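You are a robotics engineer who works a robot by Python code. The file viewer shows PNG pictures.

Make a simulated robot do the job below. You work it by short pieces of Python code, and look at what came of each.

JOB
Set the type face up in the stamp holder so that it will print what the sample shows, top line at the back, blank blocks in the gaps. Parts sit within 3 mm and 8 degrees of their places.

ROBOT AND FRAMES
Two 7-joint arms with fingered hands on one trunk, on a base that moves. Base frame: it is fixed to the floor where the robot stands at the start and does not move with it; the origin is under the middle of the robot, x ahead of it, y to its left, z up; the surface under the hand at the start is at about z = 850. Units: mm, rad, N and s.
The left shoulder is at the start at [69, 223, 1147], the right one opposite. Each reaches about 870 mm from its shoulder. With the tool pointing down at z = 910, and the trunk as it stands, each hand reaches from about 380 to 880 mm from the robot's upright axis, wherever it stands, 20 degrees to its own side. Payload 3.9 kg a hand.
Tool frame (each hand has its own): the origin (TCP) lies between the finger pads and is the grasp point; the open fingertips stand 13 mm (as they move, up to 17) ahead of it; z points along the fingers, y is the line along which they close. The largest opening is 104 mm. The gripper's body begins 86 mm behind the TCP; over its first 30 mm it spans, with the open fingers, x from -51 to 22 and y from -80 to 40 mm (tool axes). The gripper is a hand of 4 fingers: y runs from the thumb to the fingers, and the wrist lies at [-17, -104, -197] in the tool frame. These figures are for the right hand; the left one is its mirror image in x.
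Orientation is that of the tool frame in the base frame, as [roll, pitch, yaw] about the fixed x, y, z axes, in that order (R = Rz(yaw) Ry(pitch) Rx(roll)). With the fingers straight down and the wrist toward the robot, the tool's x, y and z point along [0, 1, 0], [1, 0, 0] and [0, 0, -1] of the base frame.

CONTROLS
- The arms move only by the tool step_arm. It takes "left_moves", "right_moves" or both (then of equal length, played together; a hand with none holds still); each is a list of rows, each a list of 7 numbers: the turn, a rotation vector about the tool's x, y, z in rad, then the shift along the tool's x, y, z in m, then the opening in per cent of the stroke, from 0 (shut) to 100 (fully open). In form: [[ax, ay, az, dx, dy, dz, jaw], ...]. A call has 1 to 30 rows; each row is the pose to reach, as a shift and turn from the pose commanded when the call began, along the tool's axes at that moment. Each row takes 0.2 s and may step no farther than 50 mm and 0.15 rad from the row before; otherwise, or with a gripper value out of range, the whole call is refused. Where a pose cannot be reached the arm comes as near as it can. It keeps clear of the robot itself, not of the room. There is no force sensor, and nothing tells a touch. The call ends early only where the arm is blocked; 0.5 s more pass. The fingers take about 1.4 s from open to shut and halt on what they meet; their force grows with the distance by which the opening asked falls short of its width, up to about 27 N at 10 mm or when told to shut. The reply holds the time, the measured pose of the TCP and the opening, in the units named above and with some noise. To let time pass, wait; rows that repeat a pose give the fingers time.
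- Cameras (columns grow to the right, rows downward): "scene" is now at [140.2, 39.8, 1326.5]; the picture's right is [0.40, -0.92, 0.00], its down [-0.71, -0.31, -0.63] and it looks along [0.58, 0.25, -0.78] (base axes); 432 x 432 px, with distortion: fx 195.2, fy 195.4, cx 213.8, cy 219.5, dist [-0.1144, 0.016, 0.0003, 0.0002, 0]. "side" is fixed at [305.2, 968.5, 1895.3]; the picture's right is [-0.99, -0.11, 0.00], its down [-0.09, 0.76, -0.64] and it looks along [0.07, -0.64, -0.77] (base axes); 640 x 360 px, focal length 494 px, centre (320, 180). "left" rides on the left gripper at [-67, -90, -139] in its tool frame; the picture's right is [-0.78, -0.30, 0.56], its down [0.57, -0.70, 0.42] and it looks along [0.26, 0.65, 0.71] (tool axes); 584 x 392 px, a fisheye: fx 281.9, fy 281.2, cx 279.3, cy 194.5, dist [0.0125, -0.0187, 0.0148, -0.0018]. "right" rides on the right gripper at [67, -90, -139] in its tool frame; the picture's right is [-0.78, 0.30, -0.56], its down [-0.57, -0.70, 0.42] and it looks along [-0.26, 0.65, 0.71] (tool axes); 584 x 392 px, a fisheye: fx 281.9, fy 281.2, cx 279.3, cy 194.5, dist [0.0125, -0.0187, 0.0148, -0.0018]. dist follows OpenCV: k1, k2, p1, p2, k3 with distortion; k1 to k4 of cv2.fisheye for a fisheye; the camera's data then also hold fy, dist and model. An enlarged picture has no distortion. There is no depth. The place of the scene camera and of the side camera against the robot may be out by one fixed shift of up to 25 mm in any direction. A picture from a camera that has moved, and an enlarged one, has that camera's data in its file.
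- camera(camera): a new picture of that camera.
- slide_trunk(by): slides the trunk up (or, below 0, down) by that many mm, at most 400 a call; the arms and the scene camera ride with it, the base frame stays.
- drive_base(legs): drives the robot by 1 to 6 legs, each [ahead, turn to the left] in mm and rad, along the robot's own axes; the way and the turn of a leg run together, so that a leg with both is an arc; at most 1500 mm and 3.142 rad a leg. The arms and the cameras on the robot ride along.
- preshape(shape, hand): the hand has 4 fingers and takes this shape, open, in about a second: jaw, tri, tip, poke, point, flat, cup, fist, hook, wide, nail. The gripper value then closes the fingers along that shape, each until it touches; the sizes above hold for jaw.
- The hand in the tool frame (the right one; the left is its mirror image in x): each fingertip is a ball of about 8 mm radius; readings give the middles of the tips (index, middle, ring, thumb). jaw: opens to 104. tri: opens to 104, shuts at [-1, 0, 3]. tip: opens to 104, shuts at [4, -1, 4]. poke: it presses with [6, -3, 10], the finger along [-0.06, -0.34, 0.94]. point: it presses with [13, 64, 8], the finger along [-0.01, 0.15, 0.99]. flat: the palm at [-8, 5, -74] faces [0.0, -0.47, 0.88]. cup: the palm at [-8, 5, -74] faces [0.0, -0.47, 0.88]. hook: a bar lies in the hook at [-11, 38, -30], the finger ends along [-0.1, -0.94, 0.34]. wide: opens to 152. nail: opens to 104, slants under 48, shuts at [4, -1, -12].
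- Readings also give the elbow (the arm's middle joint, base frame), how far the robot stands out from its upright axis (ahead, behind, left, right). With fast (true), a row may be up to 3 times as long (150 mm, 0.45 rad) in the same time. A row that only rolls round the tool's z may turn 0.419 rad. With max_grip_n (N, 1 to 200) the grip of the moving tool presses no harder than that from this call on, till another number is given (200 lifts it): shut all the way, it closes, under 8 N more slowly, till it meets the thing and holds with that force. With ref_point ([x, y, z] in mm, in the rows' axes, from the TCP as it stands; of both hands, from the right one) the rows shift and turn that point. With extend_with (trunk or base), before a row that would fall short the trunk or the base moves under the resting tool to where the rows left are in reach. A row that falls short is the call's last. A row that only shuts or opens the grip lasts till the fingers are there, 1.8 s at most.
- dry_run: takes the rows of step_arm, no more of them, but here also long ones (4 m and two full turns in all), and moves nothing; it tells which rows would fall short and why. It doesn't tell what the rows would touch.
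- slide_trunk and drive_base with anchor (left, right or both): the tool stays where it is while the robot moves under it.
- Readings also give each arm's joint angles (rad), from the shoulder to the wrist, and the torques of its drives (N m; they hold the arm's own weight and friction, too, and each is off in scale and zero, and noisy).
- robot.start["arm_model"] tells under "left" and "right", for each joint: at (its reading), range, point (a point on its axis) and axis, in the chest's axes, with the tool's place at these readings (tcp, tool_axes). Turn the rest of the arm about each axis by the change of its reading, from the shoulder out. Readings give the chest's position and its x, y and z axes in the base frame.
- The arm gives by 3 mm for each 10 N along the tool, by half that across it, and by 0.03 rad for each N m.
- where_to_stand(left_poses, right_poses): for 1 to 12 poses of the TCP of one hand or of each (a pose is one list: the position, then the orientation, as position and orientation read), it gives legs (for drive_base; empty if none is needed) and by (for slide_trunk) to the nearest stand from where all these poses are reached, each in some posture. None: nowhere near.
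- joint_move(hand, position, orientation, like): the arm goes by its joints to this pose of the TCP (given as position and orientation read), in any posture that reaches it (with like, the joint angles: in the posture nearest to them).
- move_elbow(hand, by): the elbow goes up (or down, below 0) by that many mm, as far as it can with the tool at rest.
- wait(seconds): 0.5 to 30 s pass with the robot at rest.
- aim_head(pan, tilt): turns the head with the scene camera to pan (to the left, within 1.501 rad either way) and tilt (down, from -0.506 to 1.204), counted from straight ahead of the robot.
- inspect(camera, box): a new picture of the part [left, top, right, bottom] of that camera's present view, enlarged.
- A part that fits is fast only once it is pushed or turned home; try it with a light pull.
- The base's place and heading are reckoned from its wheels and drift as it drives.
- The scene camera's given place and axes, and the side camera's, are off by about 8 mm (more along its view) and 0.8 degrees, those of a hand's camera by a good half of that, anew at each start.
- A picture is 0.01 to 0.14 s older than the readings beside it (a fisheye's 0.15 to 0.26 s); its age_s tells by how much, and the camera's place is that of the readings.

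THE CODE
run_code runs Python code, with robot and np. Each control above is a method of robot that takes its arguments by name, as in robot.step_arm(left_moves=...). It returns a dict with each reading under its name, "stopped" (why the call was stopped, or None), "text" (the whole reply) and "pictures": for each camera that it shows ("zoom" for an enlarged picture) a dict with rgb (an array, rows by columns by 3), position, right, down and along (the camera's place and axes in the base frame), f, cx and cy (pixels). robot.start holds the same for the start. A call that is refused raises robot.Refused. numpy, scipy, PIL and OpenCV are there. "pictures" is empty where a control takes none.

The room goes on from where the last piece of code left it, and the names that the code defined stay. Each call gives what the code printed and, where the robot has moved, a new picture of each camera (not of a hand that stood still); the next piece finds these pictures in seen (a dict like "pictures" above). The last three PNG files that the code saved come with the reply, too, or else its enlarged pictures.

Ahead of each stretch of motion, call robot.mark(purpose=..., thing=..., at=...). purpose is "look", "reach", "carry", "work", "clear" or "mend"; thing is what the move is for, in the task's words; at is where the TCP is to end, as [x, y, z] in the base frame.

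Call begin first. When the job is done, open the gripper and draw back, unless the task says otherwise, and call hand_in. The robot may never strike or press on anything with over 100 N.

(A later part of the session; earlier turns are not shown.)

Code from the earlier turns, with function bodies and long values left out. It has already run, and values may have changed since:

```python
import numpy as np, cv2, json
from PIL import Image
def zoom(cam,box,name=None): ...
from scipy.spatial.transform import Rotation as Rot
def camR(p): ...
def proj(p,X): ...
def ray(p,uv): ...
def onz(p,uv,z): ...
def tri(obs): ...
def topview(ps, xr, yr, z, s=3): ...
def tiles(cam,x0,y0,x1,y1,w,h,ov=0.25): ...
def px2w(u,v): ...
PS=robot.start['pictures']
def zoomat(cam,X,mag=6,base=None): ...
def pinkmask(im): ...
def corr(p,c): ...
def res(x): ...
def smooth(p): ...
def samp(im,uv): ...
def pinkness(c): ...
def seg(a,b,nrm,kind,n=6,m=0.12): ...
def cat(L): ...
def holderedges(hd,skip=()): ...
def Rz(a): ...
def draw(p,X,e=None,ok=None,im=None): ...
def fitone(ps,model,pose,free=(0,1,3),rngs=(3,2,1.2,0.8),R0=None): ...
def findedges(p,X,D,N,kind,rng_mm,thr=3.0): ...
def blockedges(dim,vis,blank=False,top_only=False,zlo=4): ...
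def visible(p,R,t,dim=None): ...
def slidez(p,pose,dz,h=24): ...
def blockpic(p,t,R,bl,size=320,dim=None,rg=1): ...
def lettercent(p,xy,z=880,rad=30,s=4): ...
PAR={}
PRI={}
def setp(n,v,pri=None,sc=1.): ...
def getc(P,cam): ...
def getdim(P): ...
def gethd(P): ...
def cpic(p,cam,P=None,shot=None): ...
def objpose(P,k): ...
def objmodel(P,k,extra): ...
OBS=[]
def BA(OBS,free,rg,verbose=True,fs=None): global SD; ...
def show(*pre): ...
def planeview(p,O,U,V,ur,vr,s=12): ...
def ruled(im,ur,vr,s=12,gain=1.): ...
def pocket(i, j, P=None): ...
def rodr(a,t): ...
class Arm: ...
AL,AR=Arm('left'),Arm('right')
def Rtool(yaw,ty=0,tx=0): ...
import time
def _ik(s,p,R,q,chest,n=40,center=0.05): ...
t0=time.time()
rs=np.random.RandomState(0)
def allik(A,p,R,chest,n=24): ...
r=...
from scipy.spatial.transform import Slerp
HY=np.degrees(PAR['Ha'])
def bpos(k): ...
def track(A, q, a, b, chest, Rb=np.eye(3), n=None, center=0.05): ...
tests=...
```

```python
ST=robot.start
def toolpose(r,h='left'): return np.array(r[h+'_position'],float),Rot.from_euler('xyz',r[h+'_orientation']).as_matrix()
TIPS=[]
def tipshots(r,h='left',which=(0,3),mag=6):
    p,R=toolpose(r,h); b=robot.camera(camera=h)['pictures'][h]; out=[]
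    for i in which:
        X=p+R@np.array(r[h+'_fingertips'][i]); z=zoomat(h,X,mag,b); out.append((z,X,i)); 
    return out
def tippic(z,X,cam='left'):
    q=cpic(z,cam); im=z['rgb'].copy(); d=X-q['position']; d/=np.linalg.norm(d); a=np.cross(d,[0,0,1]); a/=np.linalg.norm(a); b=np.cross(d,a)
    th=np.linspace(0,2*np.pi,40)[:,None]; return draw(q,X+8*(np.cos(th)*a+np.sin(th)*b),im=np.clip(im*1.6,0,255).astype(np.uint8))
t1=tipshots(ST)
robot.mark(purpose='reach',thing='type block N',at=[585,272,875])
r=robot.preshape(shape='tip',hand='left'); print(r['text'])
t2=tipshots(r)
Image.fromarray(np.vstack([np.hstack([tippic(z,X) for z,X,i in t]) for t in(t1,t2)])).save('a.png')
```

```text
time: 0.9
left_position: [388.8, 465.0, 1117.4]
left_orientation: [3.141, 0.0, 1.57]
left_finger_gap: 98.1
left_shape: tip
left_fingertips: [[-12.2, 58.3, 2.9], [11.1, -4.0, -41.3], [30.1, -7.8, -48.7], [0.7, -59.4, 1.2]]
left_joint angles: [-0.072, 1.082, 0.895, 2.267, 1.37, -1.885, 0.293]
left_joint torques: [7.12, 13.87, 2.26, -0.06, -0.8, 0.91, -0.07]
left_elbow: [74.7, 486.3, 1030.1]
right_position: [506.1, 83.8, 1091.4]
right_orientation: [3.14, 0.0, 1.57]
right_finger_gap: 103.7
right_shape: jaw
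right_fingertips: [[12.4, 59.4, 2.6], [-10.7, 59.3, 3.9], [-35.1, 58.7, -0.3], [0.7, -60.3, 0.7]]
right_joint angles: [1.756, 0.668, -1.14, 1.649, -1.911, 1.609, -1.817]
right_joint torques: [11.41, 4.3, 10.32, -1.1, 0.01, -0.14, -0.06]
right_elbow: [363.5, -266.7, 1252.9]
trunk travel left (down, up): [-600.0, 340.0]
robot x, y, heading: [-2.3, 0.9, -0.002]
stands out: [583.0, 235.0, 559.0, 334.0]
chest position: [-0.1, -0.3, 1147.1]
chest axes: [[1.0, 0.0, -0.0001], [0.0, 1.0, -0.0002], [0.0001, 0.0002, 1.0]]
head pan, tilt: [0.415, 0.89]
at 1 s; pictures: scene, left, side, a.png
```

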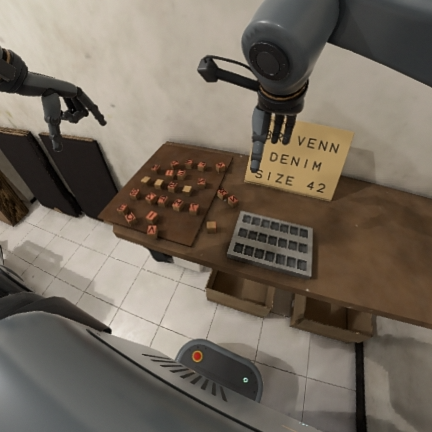

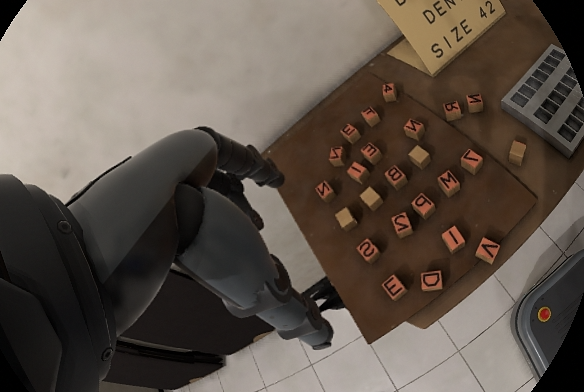

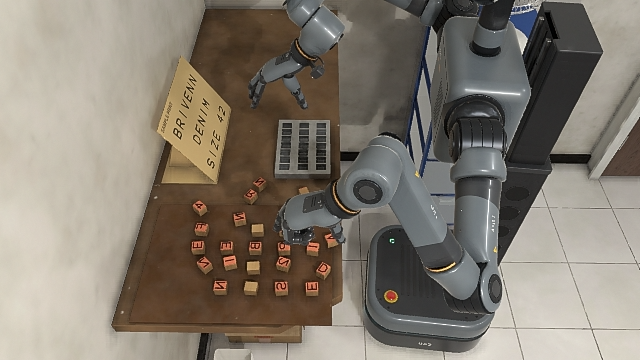

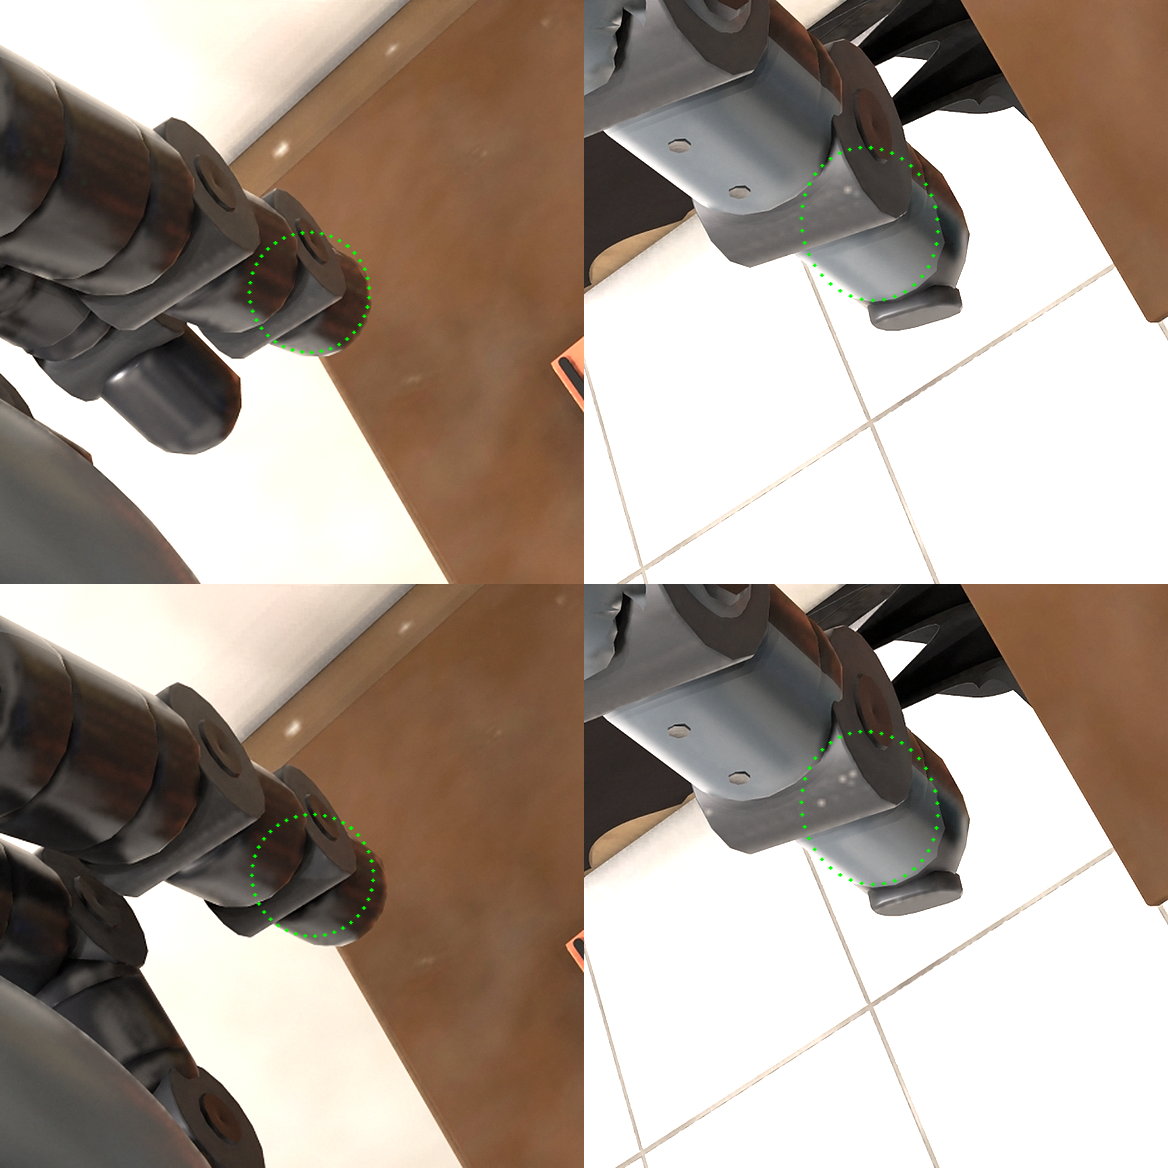

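```python
r=robot.slide_trunk(by=160,anchor='both'); print(r['text'])
LAST=r
CMD={h:toolpose(r,h) for h in('left','right')}
def rows_for(h,poses,jaws):
    p0,R0=CMD[h]
    return [[*Rot.from_matrix(R0.T@R).as_rotvec().tolist(),*((R0.T@(np.asarray(p)-p0))/1000).tolist(),float(j)] for (p,R),j in zip(poses,jaws)]
def dry(h,poses):
    r=robot.dry_run(**{h+'_moves':rows_for(h,poses,[50]*len(poses))}); return r['text']
print(dry('right',[([490,-120,1060],Rtool(20)),([480,-310,960],Rtool(45))]))
print(dry('left',[([560,290,990],Rtool(19)),([585,272,875],Rtool(19)),([585,272,920],Rtool(19)),([505,85,920],Rtool(6)),([505,85,880],Rtool(6)),([420,-70,880],Rtool(6))]))
```

```text
time: 3.7
left_position: [388.2, 465.5, 1117.5]
left_orientation: [-3.141, 0.002, 1.57]
left_finger_gap: 98.0
left_shape: tip
left_fingertips: [[-12.2, 58.3, 2.9], [11.1, -4.1, -45.8], [30.3, -6.8, -54.6], [0.7, -59.4, 1.2]]
left_joint angles: [-0.351, 0.745, 0.686, 2.381, 1.033, -1.58, 0.103]
left_joint torques: [5.18, 11.03, 3.07, 2.21, -0.67, 0.78, 0.02]
left_elbow: [-1.7, 425.9, 1112.4]
right_position: [505.3, 83.5, 1089.9]
right_orientation: [-3.141, 0.0, 1.57]
right_finger_gap: 103.7
right_shape: jaw
right_fingertips: [[12.4, 59.4, 2.6], [-10.7, 59.3, 3.9], [-34.3, 59.8, 0.0], [0.7, -60.3, 0.7]]
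right_joint angles: [1.56, 0.597, -1.337, 1.728, -2.15, 1.436, -1.637]
right_joint torques: [11.69, 3.84, 10.99, 0.07, -0.02, 0.03, -0.18]
right_elbow: [376.0, -270.7, 1344.5]
trunk travel left (down, up): [-760.0, 180.0]
robot x, y, heading: [-2.3, 0.9, -0.002]
stands out: [583.0, 235.0, 520.0, 327.0]
chest position: [0.4, -0.2, 1305.0]
chest axes: [[1.0, 0.0, -0.0001], [0.0, 1.0, -0.0001], [0.0001, 0.0001, 1.0]]
head pan, tilt: [0.415, 0.89]
right hand would fall short: row 2 (row 2: joint 7 at its end (1 is at the shoulder); short by 105.0 mm and 0.209 rad; another posture of the arm reaches the last pose; with extend_with the robot looks for a place from which the rows are in reach)
right fingertips at the last pose, as now bent (base frame): [[514.0, -260.0, 958.0], [531.0, -275.0, 957.0], [548.0, -292.0, 961.0], [438.0, -353.0, 960.0]]
left hand would fall short: row 4, 5, 6 (row 4: the arm would meet the other arm; short by 46.0 mm and 0.052 rad; another posture of the arm reaches the last pose; with extend_with the robot looks for a place from which the rows are in reach)
left fingertips at the last pose, as now bent (base frame): [[480.0, -75.0, 876.0], [416.0, -59.0, 925.0], [411.0, -41.0, 933.0], [361.0, -76.0, 878.0]]
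at 4 s; pictures: scene, side
```

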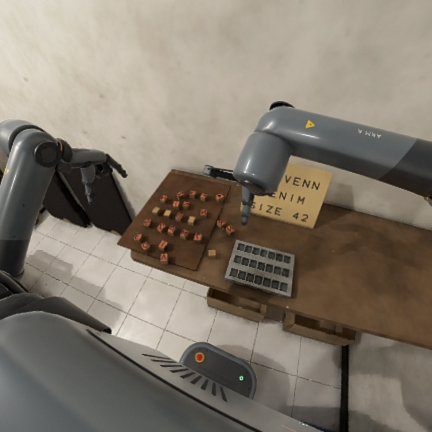

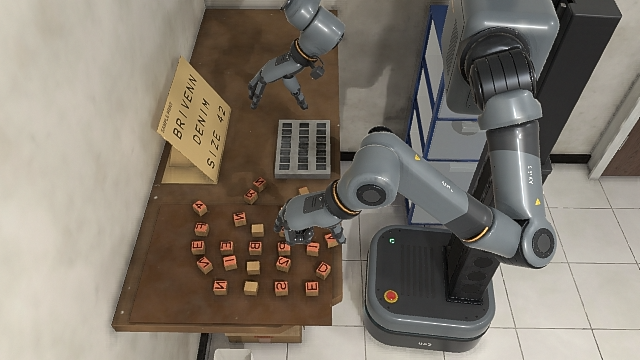

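```python
CAMT={}
for h in('left','right'):
    p,R=toolpose(ST,h); b=PS[h]; CAMT[h]=(R.T@(b['position']-p),camR(b)@R)
def virt(h,p,R):
    q=dict(PS[h]); q['position']=np.asarray(p)+R@CAMT[h][0]; q['right'],q['down'],q['along']=CAMT[h][1]@R.T; return q
hc=np.array([pocket(i,j) for i,j in((0,0),(0,6),(2,0),(2,6))])
for pos in([520,-280,1000],[560,-280,980],[600,-290,980],[540,-260,1040]):
    for yaw,ty in((0,0),(20,0),(35,0),(20,20),(35,20),(10,30)):
        R=Rtool(yaw,ty); t=dry('right',[(pos,R)]).split('\n')[0]
        v=virt('right',pos,R)
        print(pos,yaw,ty,v['position'].round(),proj(v,hc).round().astype(int).tolist(),t[:110])
```

```text
[520, -280, 1000] 0 0 [ 430. -214. 1139.] [[45, 165], [-41, 97], [-12, 246], [-101, 160]] every row is in reach
[520, -280, 1000] 20 0 [ 413. -249. 1139.] [[96, 129], [42, 51], [21, 175], [-25, 80]] every row is in reach
[520, -280, 1000] 35 0 [ 408. -278. 1139.] [[138, 118], [104, 39], [59, 139], [39, 48]] right hand would fall short: row 1 (row 1: joint 7 at its end (1 is at the shoulder); short by 55.0 mm and 0.0
[520, -280, 1000] 20 20 [ 430. -298. 1154.] [[127, 182], [69, 127], [66, 232], [18, 162]] right hand would fall short: row 1 (row 1: joint 7 at its end (1 is at the shoulder); short by 57.0 mm and 0.0
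[520, -280, 1000] 35 20 [ 438. -320. 1154.] [[162, 165], [121, 104], [95, 197], [66, 125]] right hand would fall short: row 1 (row 1: joint 7 at its end (1 is at the shoulder); short by 105.0 mm and 0.
[520, -280, 1000] 10 30 [ 433. -308. 1154.] [[126, 222], [59, 183], [79, 283], [18, 228]] right hand would fall short: row 1 (row 1: joint 7 at its end (1 is at the shoulder); short by 42.0 mm and 0.0
[560, -280, 980] 0 0 [ 470. -214. 1119.] [[15, 183], [-73, 107], [-45, 277], [-137, 178]] every row is in reach
[560, -280, 980] 20 0 [ 453. -249. 1119.] [[65, 132], [15, 47], [-18, 185], [-57, 80]] every row is in reach
[560, -280, 980] 35 0 [ 448. -278. 1119.] [[108, 111], [80, 29], [22, 135], [11, 40]] right hand would fall short: row 1 (row 1: joint 7 at its end (1 is at the shoulder); short by 62.0 mm and 0.1
[560, -280, 980] 20 20 [ 470. -298. 1134.] [[97, 189], [44, 129], [33, 243], [-10, 167]] right hand would fall short: row 1 (row 1: joint 7 at its end (1 is at the shoulder); short by 69.0 mm and 0.1
[560, -280, 980] 35 20 [ 478. -320. 1134.] [[133, 164], [97, 101], [61, 199], [40, 124]] right hand would fall short: row 1 (row 1: joint 7 at its end (1 is at the shoulder); short by 115.0 mm and 0.
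[560, -280, 980] 10 30 [ 473. -308. 1134.] [[99, 235], [36, 191], [49, 301], [-7, 239]] every row is in reach
[600, -290, 980] 0 0 [ 510. -224. 1119.] [[-20, 208], [-103, 126], [-76, 307], [-166, 202]] every row is in reach
[600, -290, 980] 20 0 [ 493. -259. 1119.] [[27, 140], [-15, 53], [-54, 197], [-87, 89]] right hand would fall short: row 1 (row 1: joint 7 at its end (1 is at the shoulder); short by 17.0 mm and 0.0
[600, -290, 980] 35 0 [ 488. -288. 1119.] [[72, 110], [53, 27], [-14, 136], [-16, 40]] right hand would fall short: row 1 (row 1: joint 7 at its end (1 is at the shoulder); short by 83.0 mm and 0.1
[600, -290, 980] 20 20 [ 510. -308. 1134.] [[66, 202], [20, 139], [4, 257], [-32, 178]] right hand would fall short: row 1 (row 1: joint 7 at its end (1 is at the shoulder); short by 84.0 mm and 0.1
[600, -290, 980] 35 20 [ 518. -330. 1134.] [[101, 169], [73, 105], [32, 204], [18, 129]] right hand would fall short: row 1 (row 1: joint 7 at its end (1 is at the shoulder); short by 130.0 mm and 0.
[600, -290, 980] 10 30 [ 513. -318. 1134.] [[72, 255], [15, 205], [25, 321], [-26, 254]] every row is in reach
[540, -260, 1040] 0 0 [ 450. -194. 1179.] [[50, 206], [-37, 137], [4, 285], [-89, 201]] every row is in reach
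[540, -260, 1040] 20 0 [ 433. -229. 1179.] [[88, 168], [34, 85], [21, 216], [-29, 118]] every row is in reach
[540, -260, 1040] 35 0 [ 428. -258. 1179.] [[122, 152], [90, 68], [48, 177], [27, 81]] right hand would fall short: row 1 (row 1: joint 7 at its end (1 is at the shoulder); short by 50.0 mm and 0.0
[540, -260, 1040] 20 20 [ 450. -278. 1194.] [[128, 218], [69, 158], [73, 268], [21, 194]] right hand would fall short: row 1 (row 1: joint 7 at its end (1 is at the shoulder); short by 46.0 mm and 0.0
[540, -260, 1040] 35 20 [ 458. -300. 1194.] [[156, 199], [116, 132], [93, 232], [63, 155]] right hand would fall short: row 1 (row 1: joint 7 at its end (1 is at the shoulder); short by 94.0 mm and 0.1
[540, -260, 1040] 10 30 [ 453. -288. 1194.] [[135, 257], [67, 212], [94, 317], [28, 258]] right hand would fall short: row 1 (row 1: joint 7 at its end (1 is at the shoulder); short by 20.0 mm and 0.0
at 4 s; pictures: scene, side
```

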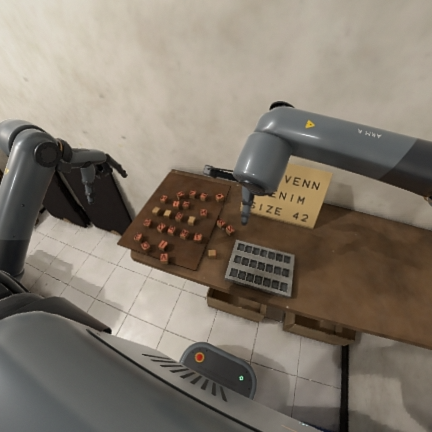

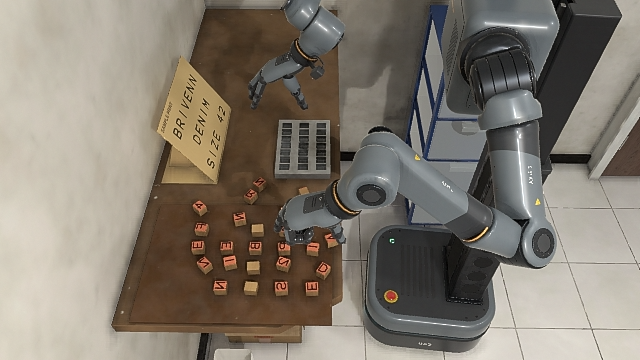

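```python
def curve(h,way,vmax=42.,wmax=0.135,blend=25.,start=None,ease=True,nmin=1,v_end=0.35,v_start=0.35,n=None):
    """way: list of (p,R). Rounded corners, eased ends. Returns poses and the fraction (way index) of each row."""
    W=[start or CMD[h]]+[(np.array(p,float),R) for p,R in way]
    # dense polyline with unwrapped rotations
    P=[];Q=[];U=[]
    for i,((p0,R0),(p1,R1)) in enumerate(zip(W[:-1],W[1:])):
        rv=Rot.from_matrix(R0.T@R1).as_rotvec(); L=max(np.linalg.norm(p1-p0),np.linalg.norm(rv)*150,1); m=int(L)+1
        s=np.arange(m)/m; P.append(p0+s[:,None]*(p1-p0)); Q.append(R0@Rot.from_rotvec(s[:,None]*rv).as_matrix()); U.append(i+s)
    P=np.vstack(P+[W[-1][0][None]]); Q=np.concatenate(Q+[W[-1][1][None]]); U=np.concatenate(U+[[len(W)-1]])
    N=len(P); P2=P.copy(); Q2=Q.copy(); cP=np.vstack([np.zeros(3),np.cumsum(P,0)]); cQ=np.concatenate([np.zeros((1,3,3)),np.cumsum(Q,0)])
    for i in range(N):
        k=int(min(blend,i*0.6,(N-1-i)*0.6))
        if k>0: P2[i]=(cP[i+k+1]-cP[i-k])/(2*k+1); Q2[i]=(cQ[i+k+1]-cQ[i-k])/(2*k+1)
    rq=Rot.from_matrix(Q2)
    d=np.maximum(np.linalg.norm(np.diff(P2,axis=0),axis=1)/vmax,(rq[:-1].inv()*rq[1:]).magnitude()/wmax)+1e-9
    s=np.r_[0,np.cumsum(d)]; S=s[-1]; sm=(s[1:]+s[:-1])/2
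    v=np.minimum(1,np.minimum(np.sqrt(v_start**2*.3+0.7*sm),np.sqrt(v_end**2*.3+0.5*(S-sm)))) if ease else np.ones_like(sm)
    T=np.r_[0,np.cumsum(d/v)]; n=n or max(nmin,int(np.ceil(T[-1]))); tt=np.arange(1,n+1)/n*T[-1]; tt[-1]=T[-1]
    Rs=Slerp(T,rq)(np.minimum(tt,T[-1])).as_matrix(); Ps=np.stack([np.interp(tt,T,P2[:,i]) for i in range(3)],1)
    return list(zip(Ps,Rs)),np.interp(tt,T,U)
JAW={'left':100.,'right':100.}
def run(moves,**kw):
    """moves: hand -> (poses,jaws)"""
    global LAST
    args={h+'_moves':rows_for(h,*m) for h,m in moves.items()}
    r=robot.step_arm(**args,**kw); LAST=r
    for h,(poses,jaws) in moves.items():
        CMD[h]=(np.array(poses[-1][0],float),poses[-1][1]); JAW[h]=float(jaws[-1])
        p,R=toolpose(r,h); e=p-CMD[h][0]; a=Rot.from_matrix(R@CMD[h][1].T).as_rotvec()
        print(h,'t',r['time'],'at',p,'off',e.round(1),np.degrees(a).round(2),'gap',r[h+'_finger_gap'],'rows',len(poses),'stopped',r['stopped'])
        if r['stopped'] or np.linalg.norm(e)>6: print(r['text'])
    return r
Rp=Rtool(5,38); pp=[550,-275,985]
pr,_=curve('right',[(pp,Rp)])
b=bpos('N2'); pl,_=curve('left',[([b[0],b[1],b[2]+85],Rtool(np.degrees(PAR['a_N2'])))],n=len(pr))
print(len(pr),dry('right',pr),dry('left',pl),proj(virt('right',pp,Rp),hc).round())
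```

```text
12 every row is in reach
right fingertips at the last pose, as now bent (base frame): [[608.0, -259.0, 991.0], [611.0, -276.0, 976.0], [613.0, -297.0, 965.0], [491.0, -280.0, 985.0]] every row is in reach
left fingertips at the last pose, as now bent (base frame): [[644.0, 282.0, 940.0], [578.0, 283.0, 989.0], [569.0, 299.0, 997.0], [528.0, 254.0, 942.0]] [[119. 262.]
 [ 52. 229.]
 [ 79. 332.]
 [ 16. 281.]]
at 4 s; pictures: scene, side
```

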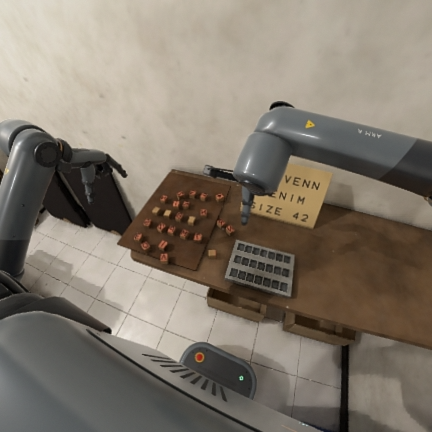

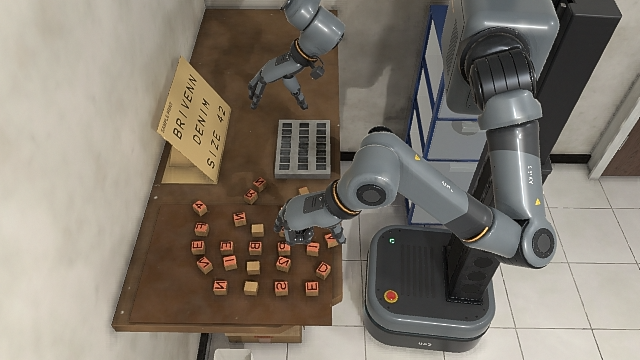

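```python
robot.mark(purpose='reach',thing='type block N',at=[float(b[0]),float(b[1]),float(b[2]+85)])
n=len(pl)
r=run({'left':(pl,np.linspace(100,42,n+1)[1:]),'right':(pr,[100]*n)})
print(r['text'])
```

```text
left t 7.0 at [568.3 288.5 958.4] off [-16.3  15.3  15.7] [ 0.15  0.27 -1.72] gap 55.8 rows 12 stopped None
time: 7.0
left_position: [568.3, 288.5, 958.4]
left_orientation: [-3.138, -0.004, 1.878]
left_finger_gap: 55.8
left_shape: tip
left_fingertips: [[-9.9, 33.9, 3.6], [11.3, -4.3, -45.3], [30.3, -6.8, -54.6], [-0.4, -35.5, 2.8]]
left_joint angles: [0.147, 0.571, -0.316, 1.923, 0.147, -1.377, 0.796]
left_joint torques: [12.69, 5.38, 2.44, 4.27, -1.42, 0.75, -0.03]
left_elbow: [141.7, 369.8, 1066.3]
right_position: [545.4, -234.4, 996.8]
right_orientation: [-3.134, -0.587, 1.64]
right_finger_gap: 103.5
right_shape: jaw
right_fingertips: [[12.4, 59.4, 2.6], [-10.7, 59.3, 3.9], [-34.3, 59.8, 0.0], [0.7, -60.3, 0.7]]
right_joint angles: [0.136, 1.114, -0.318, 1.653, -1.525, 0.737, -3.014]
right_joint torques: [7.75, 8.22, 9.76, 2.88, 1.21, -0.75, -0.05]
right_elbow: [125.9, -476.1, 1175.9]
right hand out of reach, approached as far as the arm can: row 10 (row 10: joint 7 at its end (1 is at the shoulder); short by 8.0 mm and 0.017 rad)
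left joints allow a turn about the tool's z of: [3.84, -2.967]
right joints allow a turn about the tool's z of: [6.283, 0.0]
trunk travel left (down, up): [-760.0, 180.0]
robot x, y, heading: [-2.3, 0.9, -0.002]
stands out: [627.0, 235.0, 446.0, 548.0]
chest position: [-0.3, 1.6, 1306.0]
chest axes: [[1.0, -0.0003, -0.0001], [0.0003, 1.0, -0.0003], [0.0001, 0.0003, 1.0]]
head pan, tilt: [0.415, 0.89]
right t 7.0 at [ 545.4 -234.4  996.8] off [-4.6 40.6 11.8] [-4.38  0.01 -0.78] gap 103.5 rows 12 stopped None
time: 7.0
left_position: [568.3, 288.5, 958.4]
left_orientation: [-3.138, -0.004, 1.878]
left_finger_gap: 55.8
left_shape: tip
left_fingertips: [[-9.9, 33.9, 3.6], [11.3, -4.3, -45.3], [30.3, -6.8, -54.6], [-0.4, -35.5, 2.8]]
left_joint angles: [0.147, 0.571, -0.316, 1.923, 0.147, -1.377, 0.796]
left_joint torques: [12.69, 5.38, 2.44, 4.27, -1.42, 0.75, -0.03]
left_elbow: [141.7, 369.8, 1066.3]
right_position: [545.4, -234.4, 996.8]
right_orientation: [-3.134, -0.587, 1.64]
right_finger_gap: 103.5
right_shape: jaw
right_fingertips: [[12.4, 59.4, 2.6], [-10.7, 59.3, 3.9], [-34.3, 59.8, 0.0], [0.7, -60.3, 0.7]]
right_joint angles: [0.136, 1.114, -0.318, 1.653, -1.525, 0.737, -3.014]
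right_joint torques: [7.75, 8.22, 9.76, 2.88, 1.21, -0.75, -0.05]
right_elbow: [125.9, -476.1, 1175.9]
right hand out of reach, approached as far as the arm can: row 10 (row 10: joint 7 at its end (1 is at the shoulder); short by 8.0 mm and 0.017 rad)
left joints allow a turn about the tool's z of: [3.84, -2.967]
right joints allow a turn about the tool's z of: [6.283, 0.0]
trunk travel left (down, up): [-760.0, 180.0]
robot x, y, heading: [-2.3, 0.9, -0.002]
stands out: [627.0, 235.0, 446.0, 548.0]
chest position: [-0.3, 1.6, 1306.0]
chest axes: [[1.0, -0.0003, -0.0001], [0.0003, 1.0, -0.0003], [0.0001, 0.0003, 1.0]]
head pan, tilt: [0.415, 0.89]
time: 7.0
left_position: [568.3, 288.5, 958.4]
left_orientation: [-3.138, -0.004, 1.878]
left_finger_gap: 55.8
left_shape: tip
left_fingertips: [[-9.9, 33.9, 3.6], [11.3, -4.3, -45.3], [30.3, -6.8, -54.6], [-0.4, -35.5, 2.8]]
left_joint angles: [0.147, 0.571, -0.316, 1.923, 0.147, -1.377, 0.796]
left_joint torques: [12.69, 5.38, 2.44, 4.27, -1.42, 0.75, -0.03]
left_elbow: [141.7, 369.8, 1066.3]
right_position: [545.4, -234.4, 996.8]
right_orientation: [-3.134, -0.587, 1.64]
right_finger_gap: 103.5
right_shape: jaw
right_fingertips: [[12.4, 59.4, 2.6], [-10.7, 59.3, 3.9], [-34.3, 59.8, 0.0], [0.7, -60.3, 0.7]]
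right_joint angles: [0.136, 1.114, -0.318, 1.653, -1.525, 0.737, -3.014]
right_joint torques: [7.75, 8.22, 9.76, 2.88, 1.21, -0.75, -0.05]
right_elbow: [125.9, -476.1, 1175.9]
right hand out of reach, approached as far as the arm can: row 10 (row 10: joint 7 at its end (1 is at the shoulder); short by 8.0 mm and 0.017 rad)
left joints allow a turn about the tool's z of: [3.84, -2.967]
right joints allow a turn about the tool's z of: [6.283, 0.0]
trunk travel left (down, up): [-760.0, 180.0]
robot x, y, heading: [-2.3, 0.9, -0.002]
stands out: [627.0, 235.0, 446.0, 548.0]
chest position: [-0.3, 1.6, 1306.0]
chest axes: [[1.0, -0.0003, -0.0001], [0.0003, 1.0, -0.0003], [0.0001, 0.0003, 1.0]]
head pan, tilt: [0.415, 0.89]
at 7 s; pictures: scene, right, left, side
```

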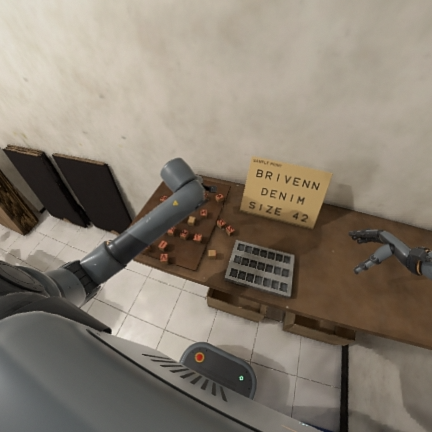

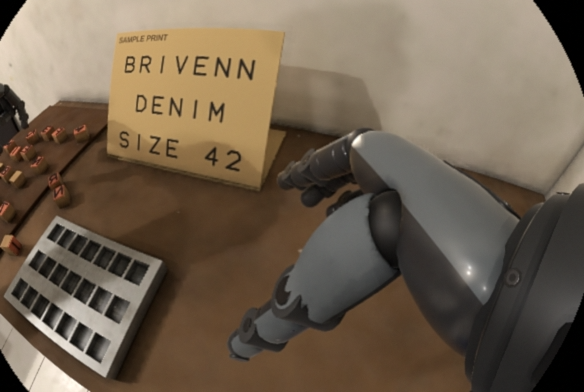

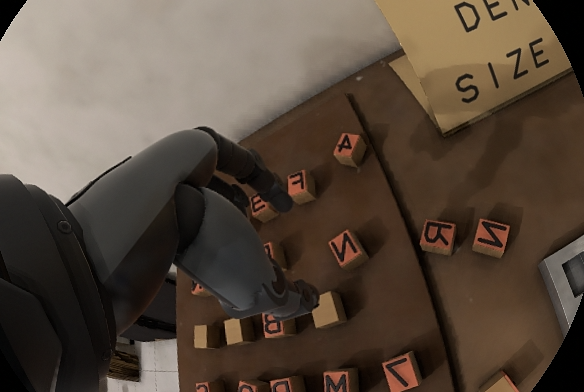

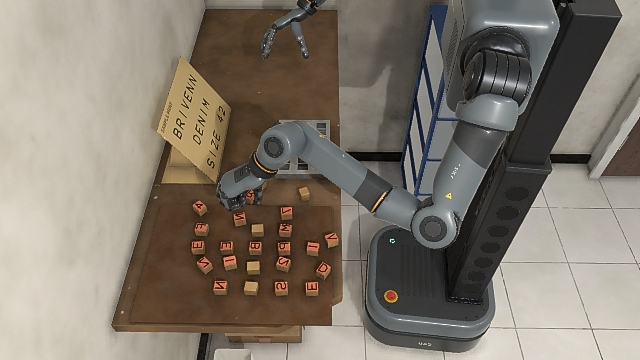

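```python
print(pl[9][0],toolpose(LAST)[0],np.degrees(Rot.from_matrix(toolpose(LAST)[1]@pl[9][1].T).as_rotvec()))
CMD['left']=pl[9]; JAW['left']=float(np.linspace(100,42,13)[10]); CMD['right']=toolpose(LAST,'right')
def addshot(name,sp=0.4,sr=0.001):
    for i in range(6): setp(f's_{name}_{i}',0,(0,sp if i<3 else sr))
def infov(b,cam,X,m=15):
    q=cpic(b,cam); c=(np.asarray(X)-q['position'])@camR(q).T
    if c[2]<0.35*np.linalg.norm(c): return False
    u=proj(q,np.asarray(X,float)); H,W=b['rgb'].shape[:2]
    return m<u[0]<W-m and m<u[1]<H-m and (cam not in('left','right') or np.hypot(u[0]-b['cx'],u[1]-b['cy'])<300)
def zoomc(cam,X,half,b):
    # zoom that covers +-half mm round X, as the corrected camera sees it
    q=cpic(b,cam); X=np.asarray(X,float); d=X-q['position']; dist=np.linalg.norm(d); u=proj(q,X); H,W=b['rgb'].shape[:2]
    h=max(half/dist*b['f']*1.1,W/14); 
    x0,y0,x1,y1=max(u[0]-h,0),max(u[1]-h,0),min(u[0]+h,W),min(u[1]+h,H)
    return zoom(cam,[int(x0),int(y0),int(x1),int(y1)])
bl_=robot.camera(camera='left')['pictures']['left']; br_=robot.camera(camera='right')['pictures']['right']
addshot('L0');addshot('R0');addshot('L1');addshot('R1')
OBS=[(c,{'left':'L0','right':'R0'}.get(c),p,k,e) for c,s,p,k,e in OBS]
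new=[]
for k in('4','N2','R','N3','7','M'):
    new.append(('left','L1',zoomc('left',bpos(k)+[0,0,14],28,bl_),k,None))
new.append(('left','L1',zoomc('left',pocket(0,6),45,bl_),'H',None))
for ij in((0,1),(2,1),(0,5),(2,5),(1,3)): new.append(('right','R1',zoomc('right',pocket(*ij),55,br_),'H',None))
for k in('R','N3','4','N2'): new.append(('right','R1',zoomc('right',bpos(k)+[0,0,14],30,br_),k,None))
def obspic(o,size=320):
    cam,shot,p,k,ex=o; q=cpic(p,cam,shot=shot); R,t=objpose(PAR,k)
    if k!='H': return blockpic(q,t,R,k[0]=='b',size,getdim(PAR))
    return cv2.resize(draw(q,holderedges(gethd(PAR))[0]@R.T+t),(size,size))
def sheet(ims,name,nc=4):
    while len(ims)%nc: ims.append(np.zeros_like(ims[0]))
    Image.fromarray(np.vstack([np.hstack(ims[i:i+nc]) for i in range(0,len(ims),nc)])).save(name)
sheet([obspic(o) for o in new],'a.png')
```

```text
[567.74  289.728 957.726] [568.3 288.5 958.4] [ 0.166  0.264 -0.059]
at 7 s; pictures: a.png
```

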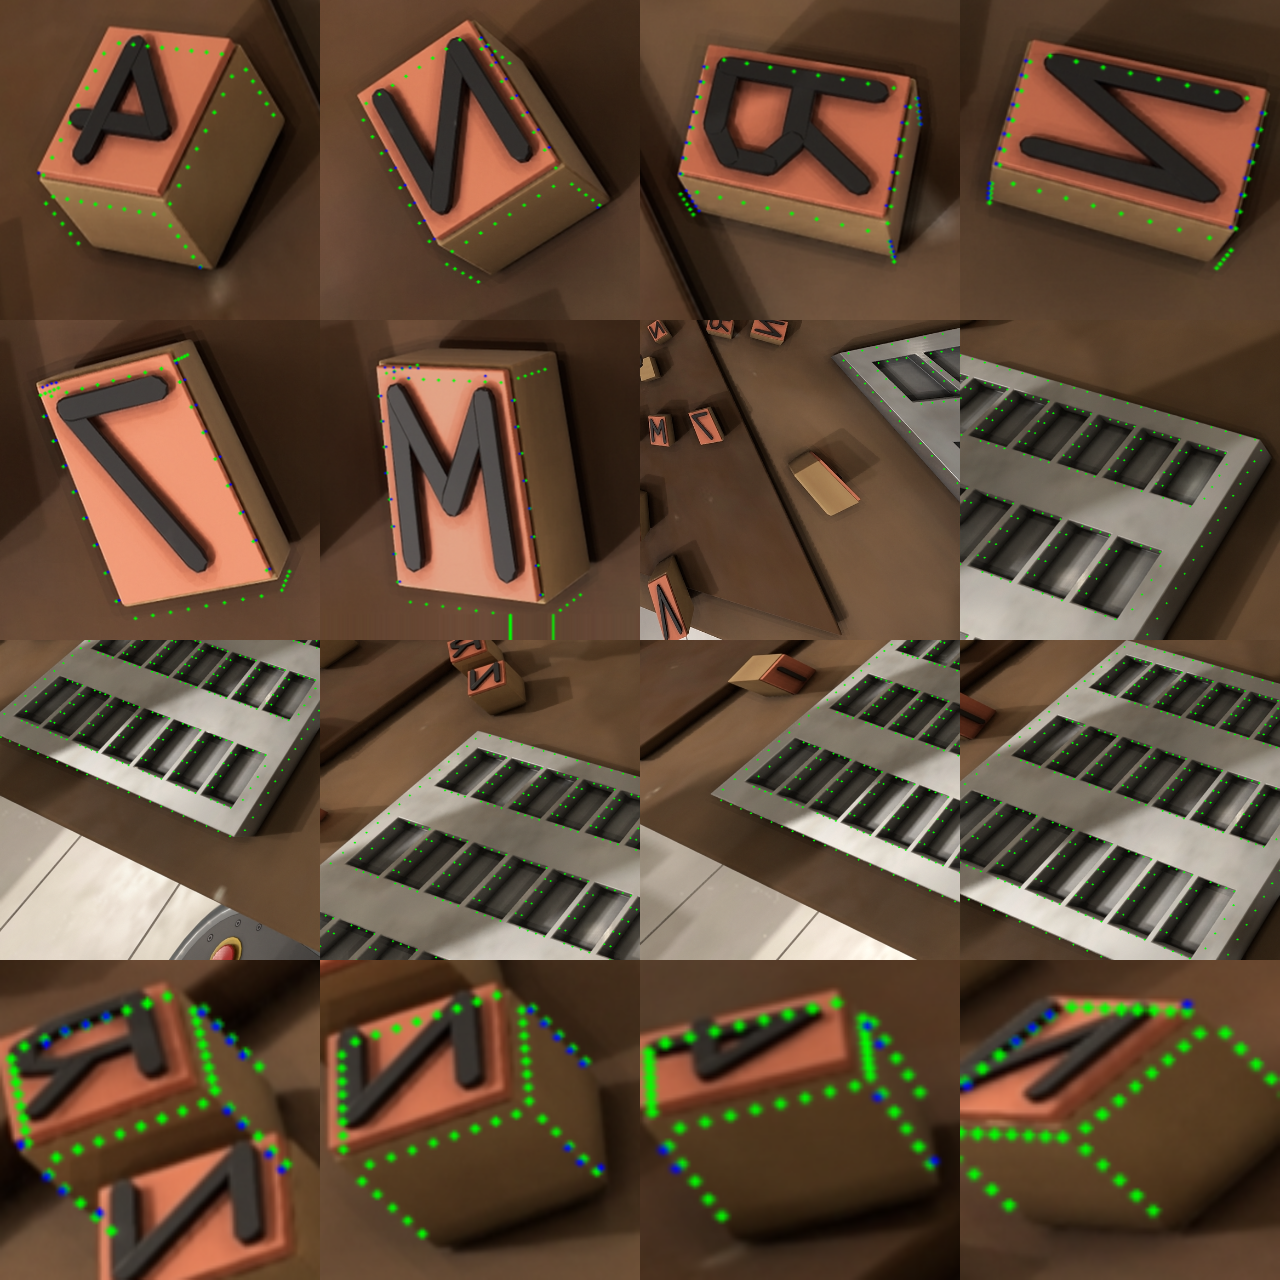

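```python
def lockon(new,shots,rgs=(4,3,2,1.2)):
    old={n:PRI[n] for n in PRI if any(n.startswith(f's_{s}_') for s in shots)}
    for n in old: PRI[n]=(0,5 if int(n[-1])<3 else 0.005)
    for rg in rgs: BA(new,lambda n:n in old,rg,verbose=rg==rgs[-1])
    PRI.update(old)
lockon(new,['L1','R1']); show('s_L1','s_R1')
OBS+=new
for rg in(1.2,0.8,0.7): BA(OBS,lambda n:n!='d_h',rg)
show('c_');show('s_');show('d_','z');show('h_','H')
t3=tipshots(LAST)
Image.fromarray(np.hstack([tippic(z,X) for z,X,i in t3])).save('a.png')
```

```text
1.2 {('left', 'L1'): (0.076, 312), ('right', 'R1'): (0.094, 1325)}
{'s_L1_0': (0.81, 0.393), 's_L1_1': (1.91, 0.477), 's_L1_2': (0.29, 0.197), 's_L1_3': (-0.0018, 0.001), 's_L1_4': (-0.0017, 0.002), 's_L1_5': (0.0002, 0.002), 's_R1_0': (2.82, 0.153), 's_R1_1': (1.16, 0.171), 's_R1_2': (-0.24, 0.195), 's_R1_3': (-0.0004, 0.0), 's_R1_4': (-0.0, 0.0), 's_R1_5': (-0.0015, 0.0)}
1.2 {('left', 'L0'): (0.069, 1860), ('right', 'R0'): (0.065, 1273), ('side', None): (0.096, 1553), ('scene', None): (0.078, 1882), ('left', 'L1'): (0.074, 312), ('right', 'R1'): (0.081, 1326)}
0.8 {('left', 'L0'): (0.066, 1860), ('right', 'R0'): (0.062, 1267), ('side', None): (0.092, 1551), ('scene', None): (0.075, 1881), ('left', 'L1'): (0.064, 314), ('right', 'R1'): (0.076, 1326)}
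0.7 {('left', 'L0'): (0.066, 1859), ('right', 'R0'): (0.061, 1266), ('side', None): (0.09, 1551), ('scene', None): (0.076, 1880), ('left', 'L1'): (0.066, 313), ('right', 'R1'): (0.071, 1326)}
{'c_left_0': (-4.5, 1.042), 'c_left_1': (0.25, 1.261), 'c_left_2': (-5.48, 1.342), 'c_left_3': (-0.0023, 0.001), 'c_left_4': (-0.0003, 0.001), 'c_left_5': (-0.0013, 0.001), 'c_right_0': (0.73, 1.135), 'c_right_1': (-3.74, 1.269), 'c_right_2': (2.2, 1.46), 'c_right_3': (-0.0028, 0.001), 'c_right_4': (-0.003, 0.001), 'c_right_5': (0.005, 0.001), 'c_side_0': (-8.66, 1.709), 'c_side_1': (8.5, 1.195), 'c_side_2': (21.71, 2.363), 'c_side_3': (-0.0002, 0.001), 'c_side_4': (0.004, 0.001), 'c_side_5': (-0.0005, 0.001), 'c_scene_0': (9.4, 1.213), 'c_scene_1': (7.94, 1.273), 'c_scene_2': (17.63, 1.716), 'c_scene_3': (-0.0083, 0.0), 'c_scene_4': (-0.0061, 0.001), 'c_scene_5': (-0.0029, 0.001)}
{'s_L0_0': (-0.24, 0.357), 's_L0_1': (-0.68, 0.343), 's_L0_2': (-0.21, 0.357), 's_L0_3': (0.001, 0.001), 's_L0_4': (0.0003, 0.001), 's_L0_5': (-0.0001, 0.001), 's_R0_0': (-0.1737, 0.381), 's_R0_1': (-0.26, 0.361), 's_R0_2': (-0.0817, 0.359), 's_R0_3': (0.0003, 0.001), 's_R0_4': (-0.0003, 0.001), 's_R0_5': (0.0009, 0.001), 's_L1_0': (0.1271, 0.351), 's_L1_1': (0.69, 0.346), 's_L1_2': (0.0675, 0.348), 's_L1_3': (-0.0011, 0.001), 's_L1_4': (-0.0003, 0.001), 's_L1_5': (0.0001, 0.001), 's_R1_0': (0.1925, 0.384), 's_R1_1': (0.1642, 0.365), 's_R1_2': (0.1379, 0.364), 's_R1_3': (-0.0004, 0.001), 's_R1_4': (0.0002, 0.001), 's_R1_5': (-0.0007, 0.001)}
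{'zboard': (861.3, 0.976), 'ztable': (852.24, 0.975), 'd_l': (26.76, 0.053), 'd_w': (21.75, 0.047), 'd_h': (22.0, 0.0), 'd_t': (2.39, 0.093), 'd_ins': (0.43, 0.026), 'd_hb': (21.65, 0.091)}
{'h_pl': (28.27, 0.052), 'h_pw': (23.26, 0.05), 'h_px': (49.85, 0.08), 'h_py': (26.89, 0.044), 'h_ol': (149.33, 0.239), 'h_ow': (209.1, 0.341), 'Hx': (462.9, 1.529), 'Hy': (4.43, 0.929), 'Hz': (872.95, 0.966), 'Ha': (0.1041, 0.001)}
at 7 s; pictures: a.png
```

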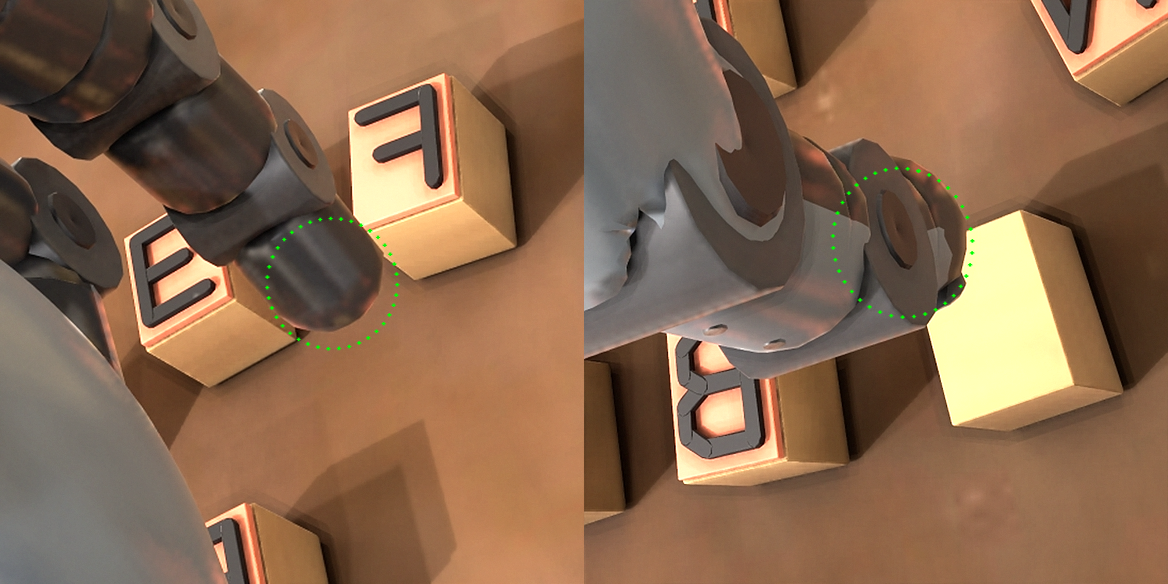

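```python
p,R=toolpose(LAST); T=np.array(LAST['left_fingertips'])
def circ(q,X,im,r=8):
    d=X-q['position']; d/=np.linalg.norm(d); a=np.cross(d,[0,0,1]); a/=np.linalg.norm(a); b=np.cross(d,a)
    th=np.linspace(0,2*np.pi,24)[:,None]; return draw(q,X+r*(np.cos(th)*a+np.sin(th)*b),im=im)
def handviews(r,name='a.png',half=70,camsel=('right','side')):
    p,R=toolpose(r); ims=[]
    for cam in camsel:
        b=robot.camera(camera=cam)['pictures'][cam]; z=zoomc(cam,p+R@[0,0,-15],half,b); q=cpic(z,cam,shot={'right':'R1'}.get(cam))
        im=np.clip(z['rgb']*1.5,0,255).astype(np.uint8)
        for t in r['left_fingertips']: im=circ(q,p+R@np.array(t),im)
        ims.append(cv2.resize(im,(int(im.shape[1]*584/im.shape[0]),584)))
    Image.fromarray(np.hstack(ims)).save(name)
handviews(LAST)
z=zoomc('right',p+R@[0,0,-15],60,br_); q=cpic(z,'right',shot='R1'); ur,vr=(-70,70),(-20,70)
Image.fromarray(ruled(planeview(q,p+R@[-5,0,0],R[:,1],-R[:,2],ur,vr,7),ur,vr,7,1.6)).save('b.png')
```

```text
at 7 s; pictures: a.png, b.png
```

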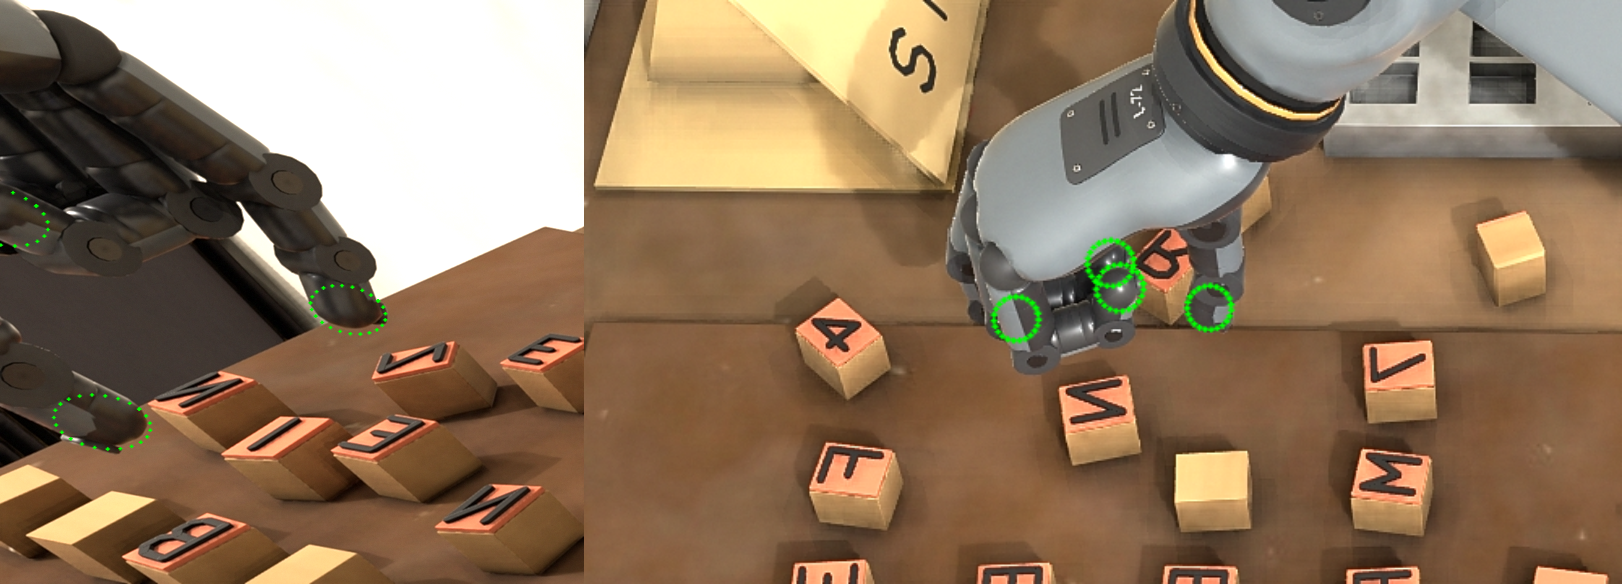

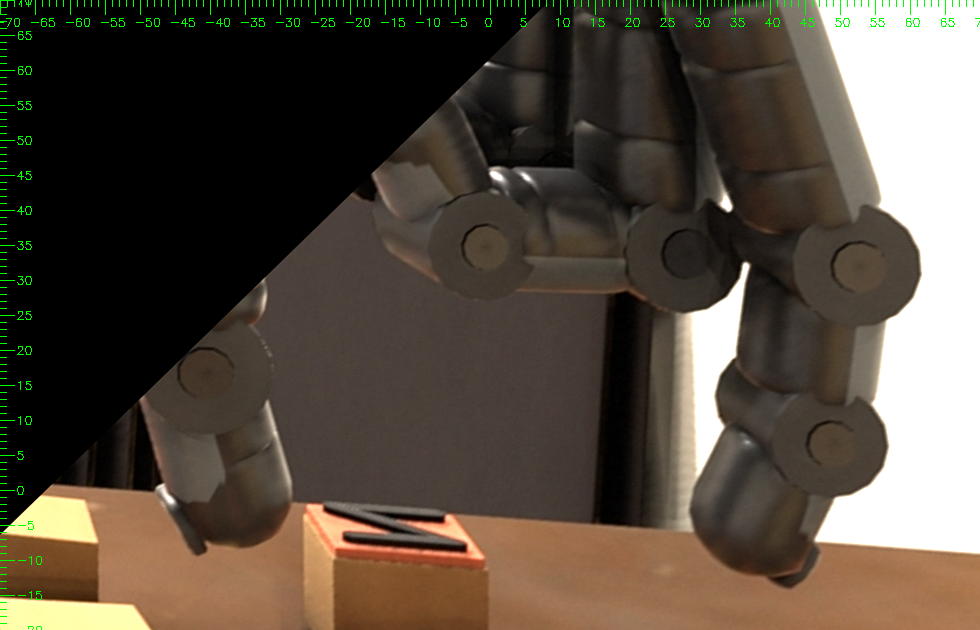

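```python
G=np.array([-4.5,-0.7,3.5]); PHI=0.
def tipinfo(r):
    T=np.array(r['left_fingertips']); d=T[0]-T[3]
    return (T[0]+T[3])/2,np.linalg.norm(d)-16,np.degrees(np.arctan2(d[0],d[1])),np.degrees(np.arctan2(d[2],d[1]))
print(tipinfo(LAST))
def grasppose(k,hg=17.5,dyaw=0.,up=0.,phi=None):
    R,t=objpose(PAR,k); Rt=Rtool(np.degrees(PAR['a_'+k])+dyaw+(PHI if phi is None else phi))
    return t+[0,0,hg+up]-Rt@G,Rt
# index lies toward -x (right), so the hand turns left to put the tips in line with the block
PHI=8.
w=grasppose('N2',up=24)
ps,_=curve('left',[w]); n=len(ps)
robot.mark(purpose='reach',thing='type block N',at=grasppose('N2')[0].tolist())
r=run({'left':(ps,np.minimum(np.linspace(JAW['left'],35,n+1)[1:],np.r_[np.full(n-2,100),35,35]))})
print(r['left_fingertips'],tipinfo(r))
bl_=robot.camera(camera='left')['pictures']['left']; addshot('L2')
new=[('left','L2',zoomc('left',bpos(k)+[0,0,14],28,bl_),k,None) for k in('4','N2','R','N3','F','7') if infov(bl_,'left',bpos(k)+[0,0,14])]
sheet([obspic(o) for o in new],'a.png',3)
handviews(r,'b.png')
```

```text
(array([-5.15, -0.8 ,  3.2 ]), np.float64(54.05176657301371), np.float64(-7.794637258422782), np.float64(0.6604408286579672))
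left t 8.3 at [584.3 278.4 906.4] off [-0.1 -0.5  0.1] [ 0.12 -0.11  0.18] gap 34.4 rows 4 stopped None
[[-8.7, 21.1, 5.1], [11.0, -3.3, -46.7], [30.7, -8.4, -55.0], [0.5, -24.2, 2.0]] (array([-4.1 , -1.55,  3.55]), np.float64(30.32860887184073), np.float64(-11.480093389348196), np.float64(3.914799804384986))
at 8 s; pictures: scene, left, side, a.png, b.png
```

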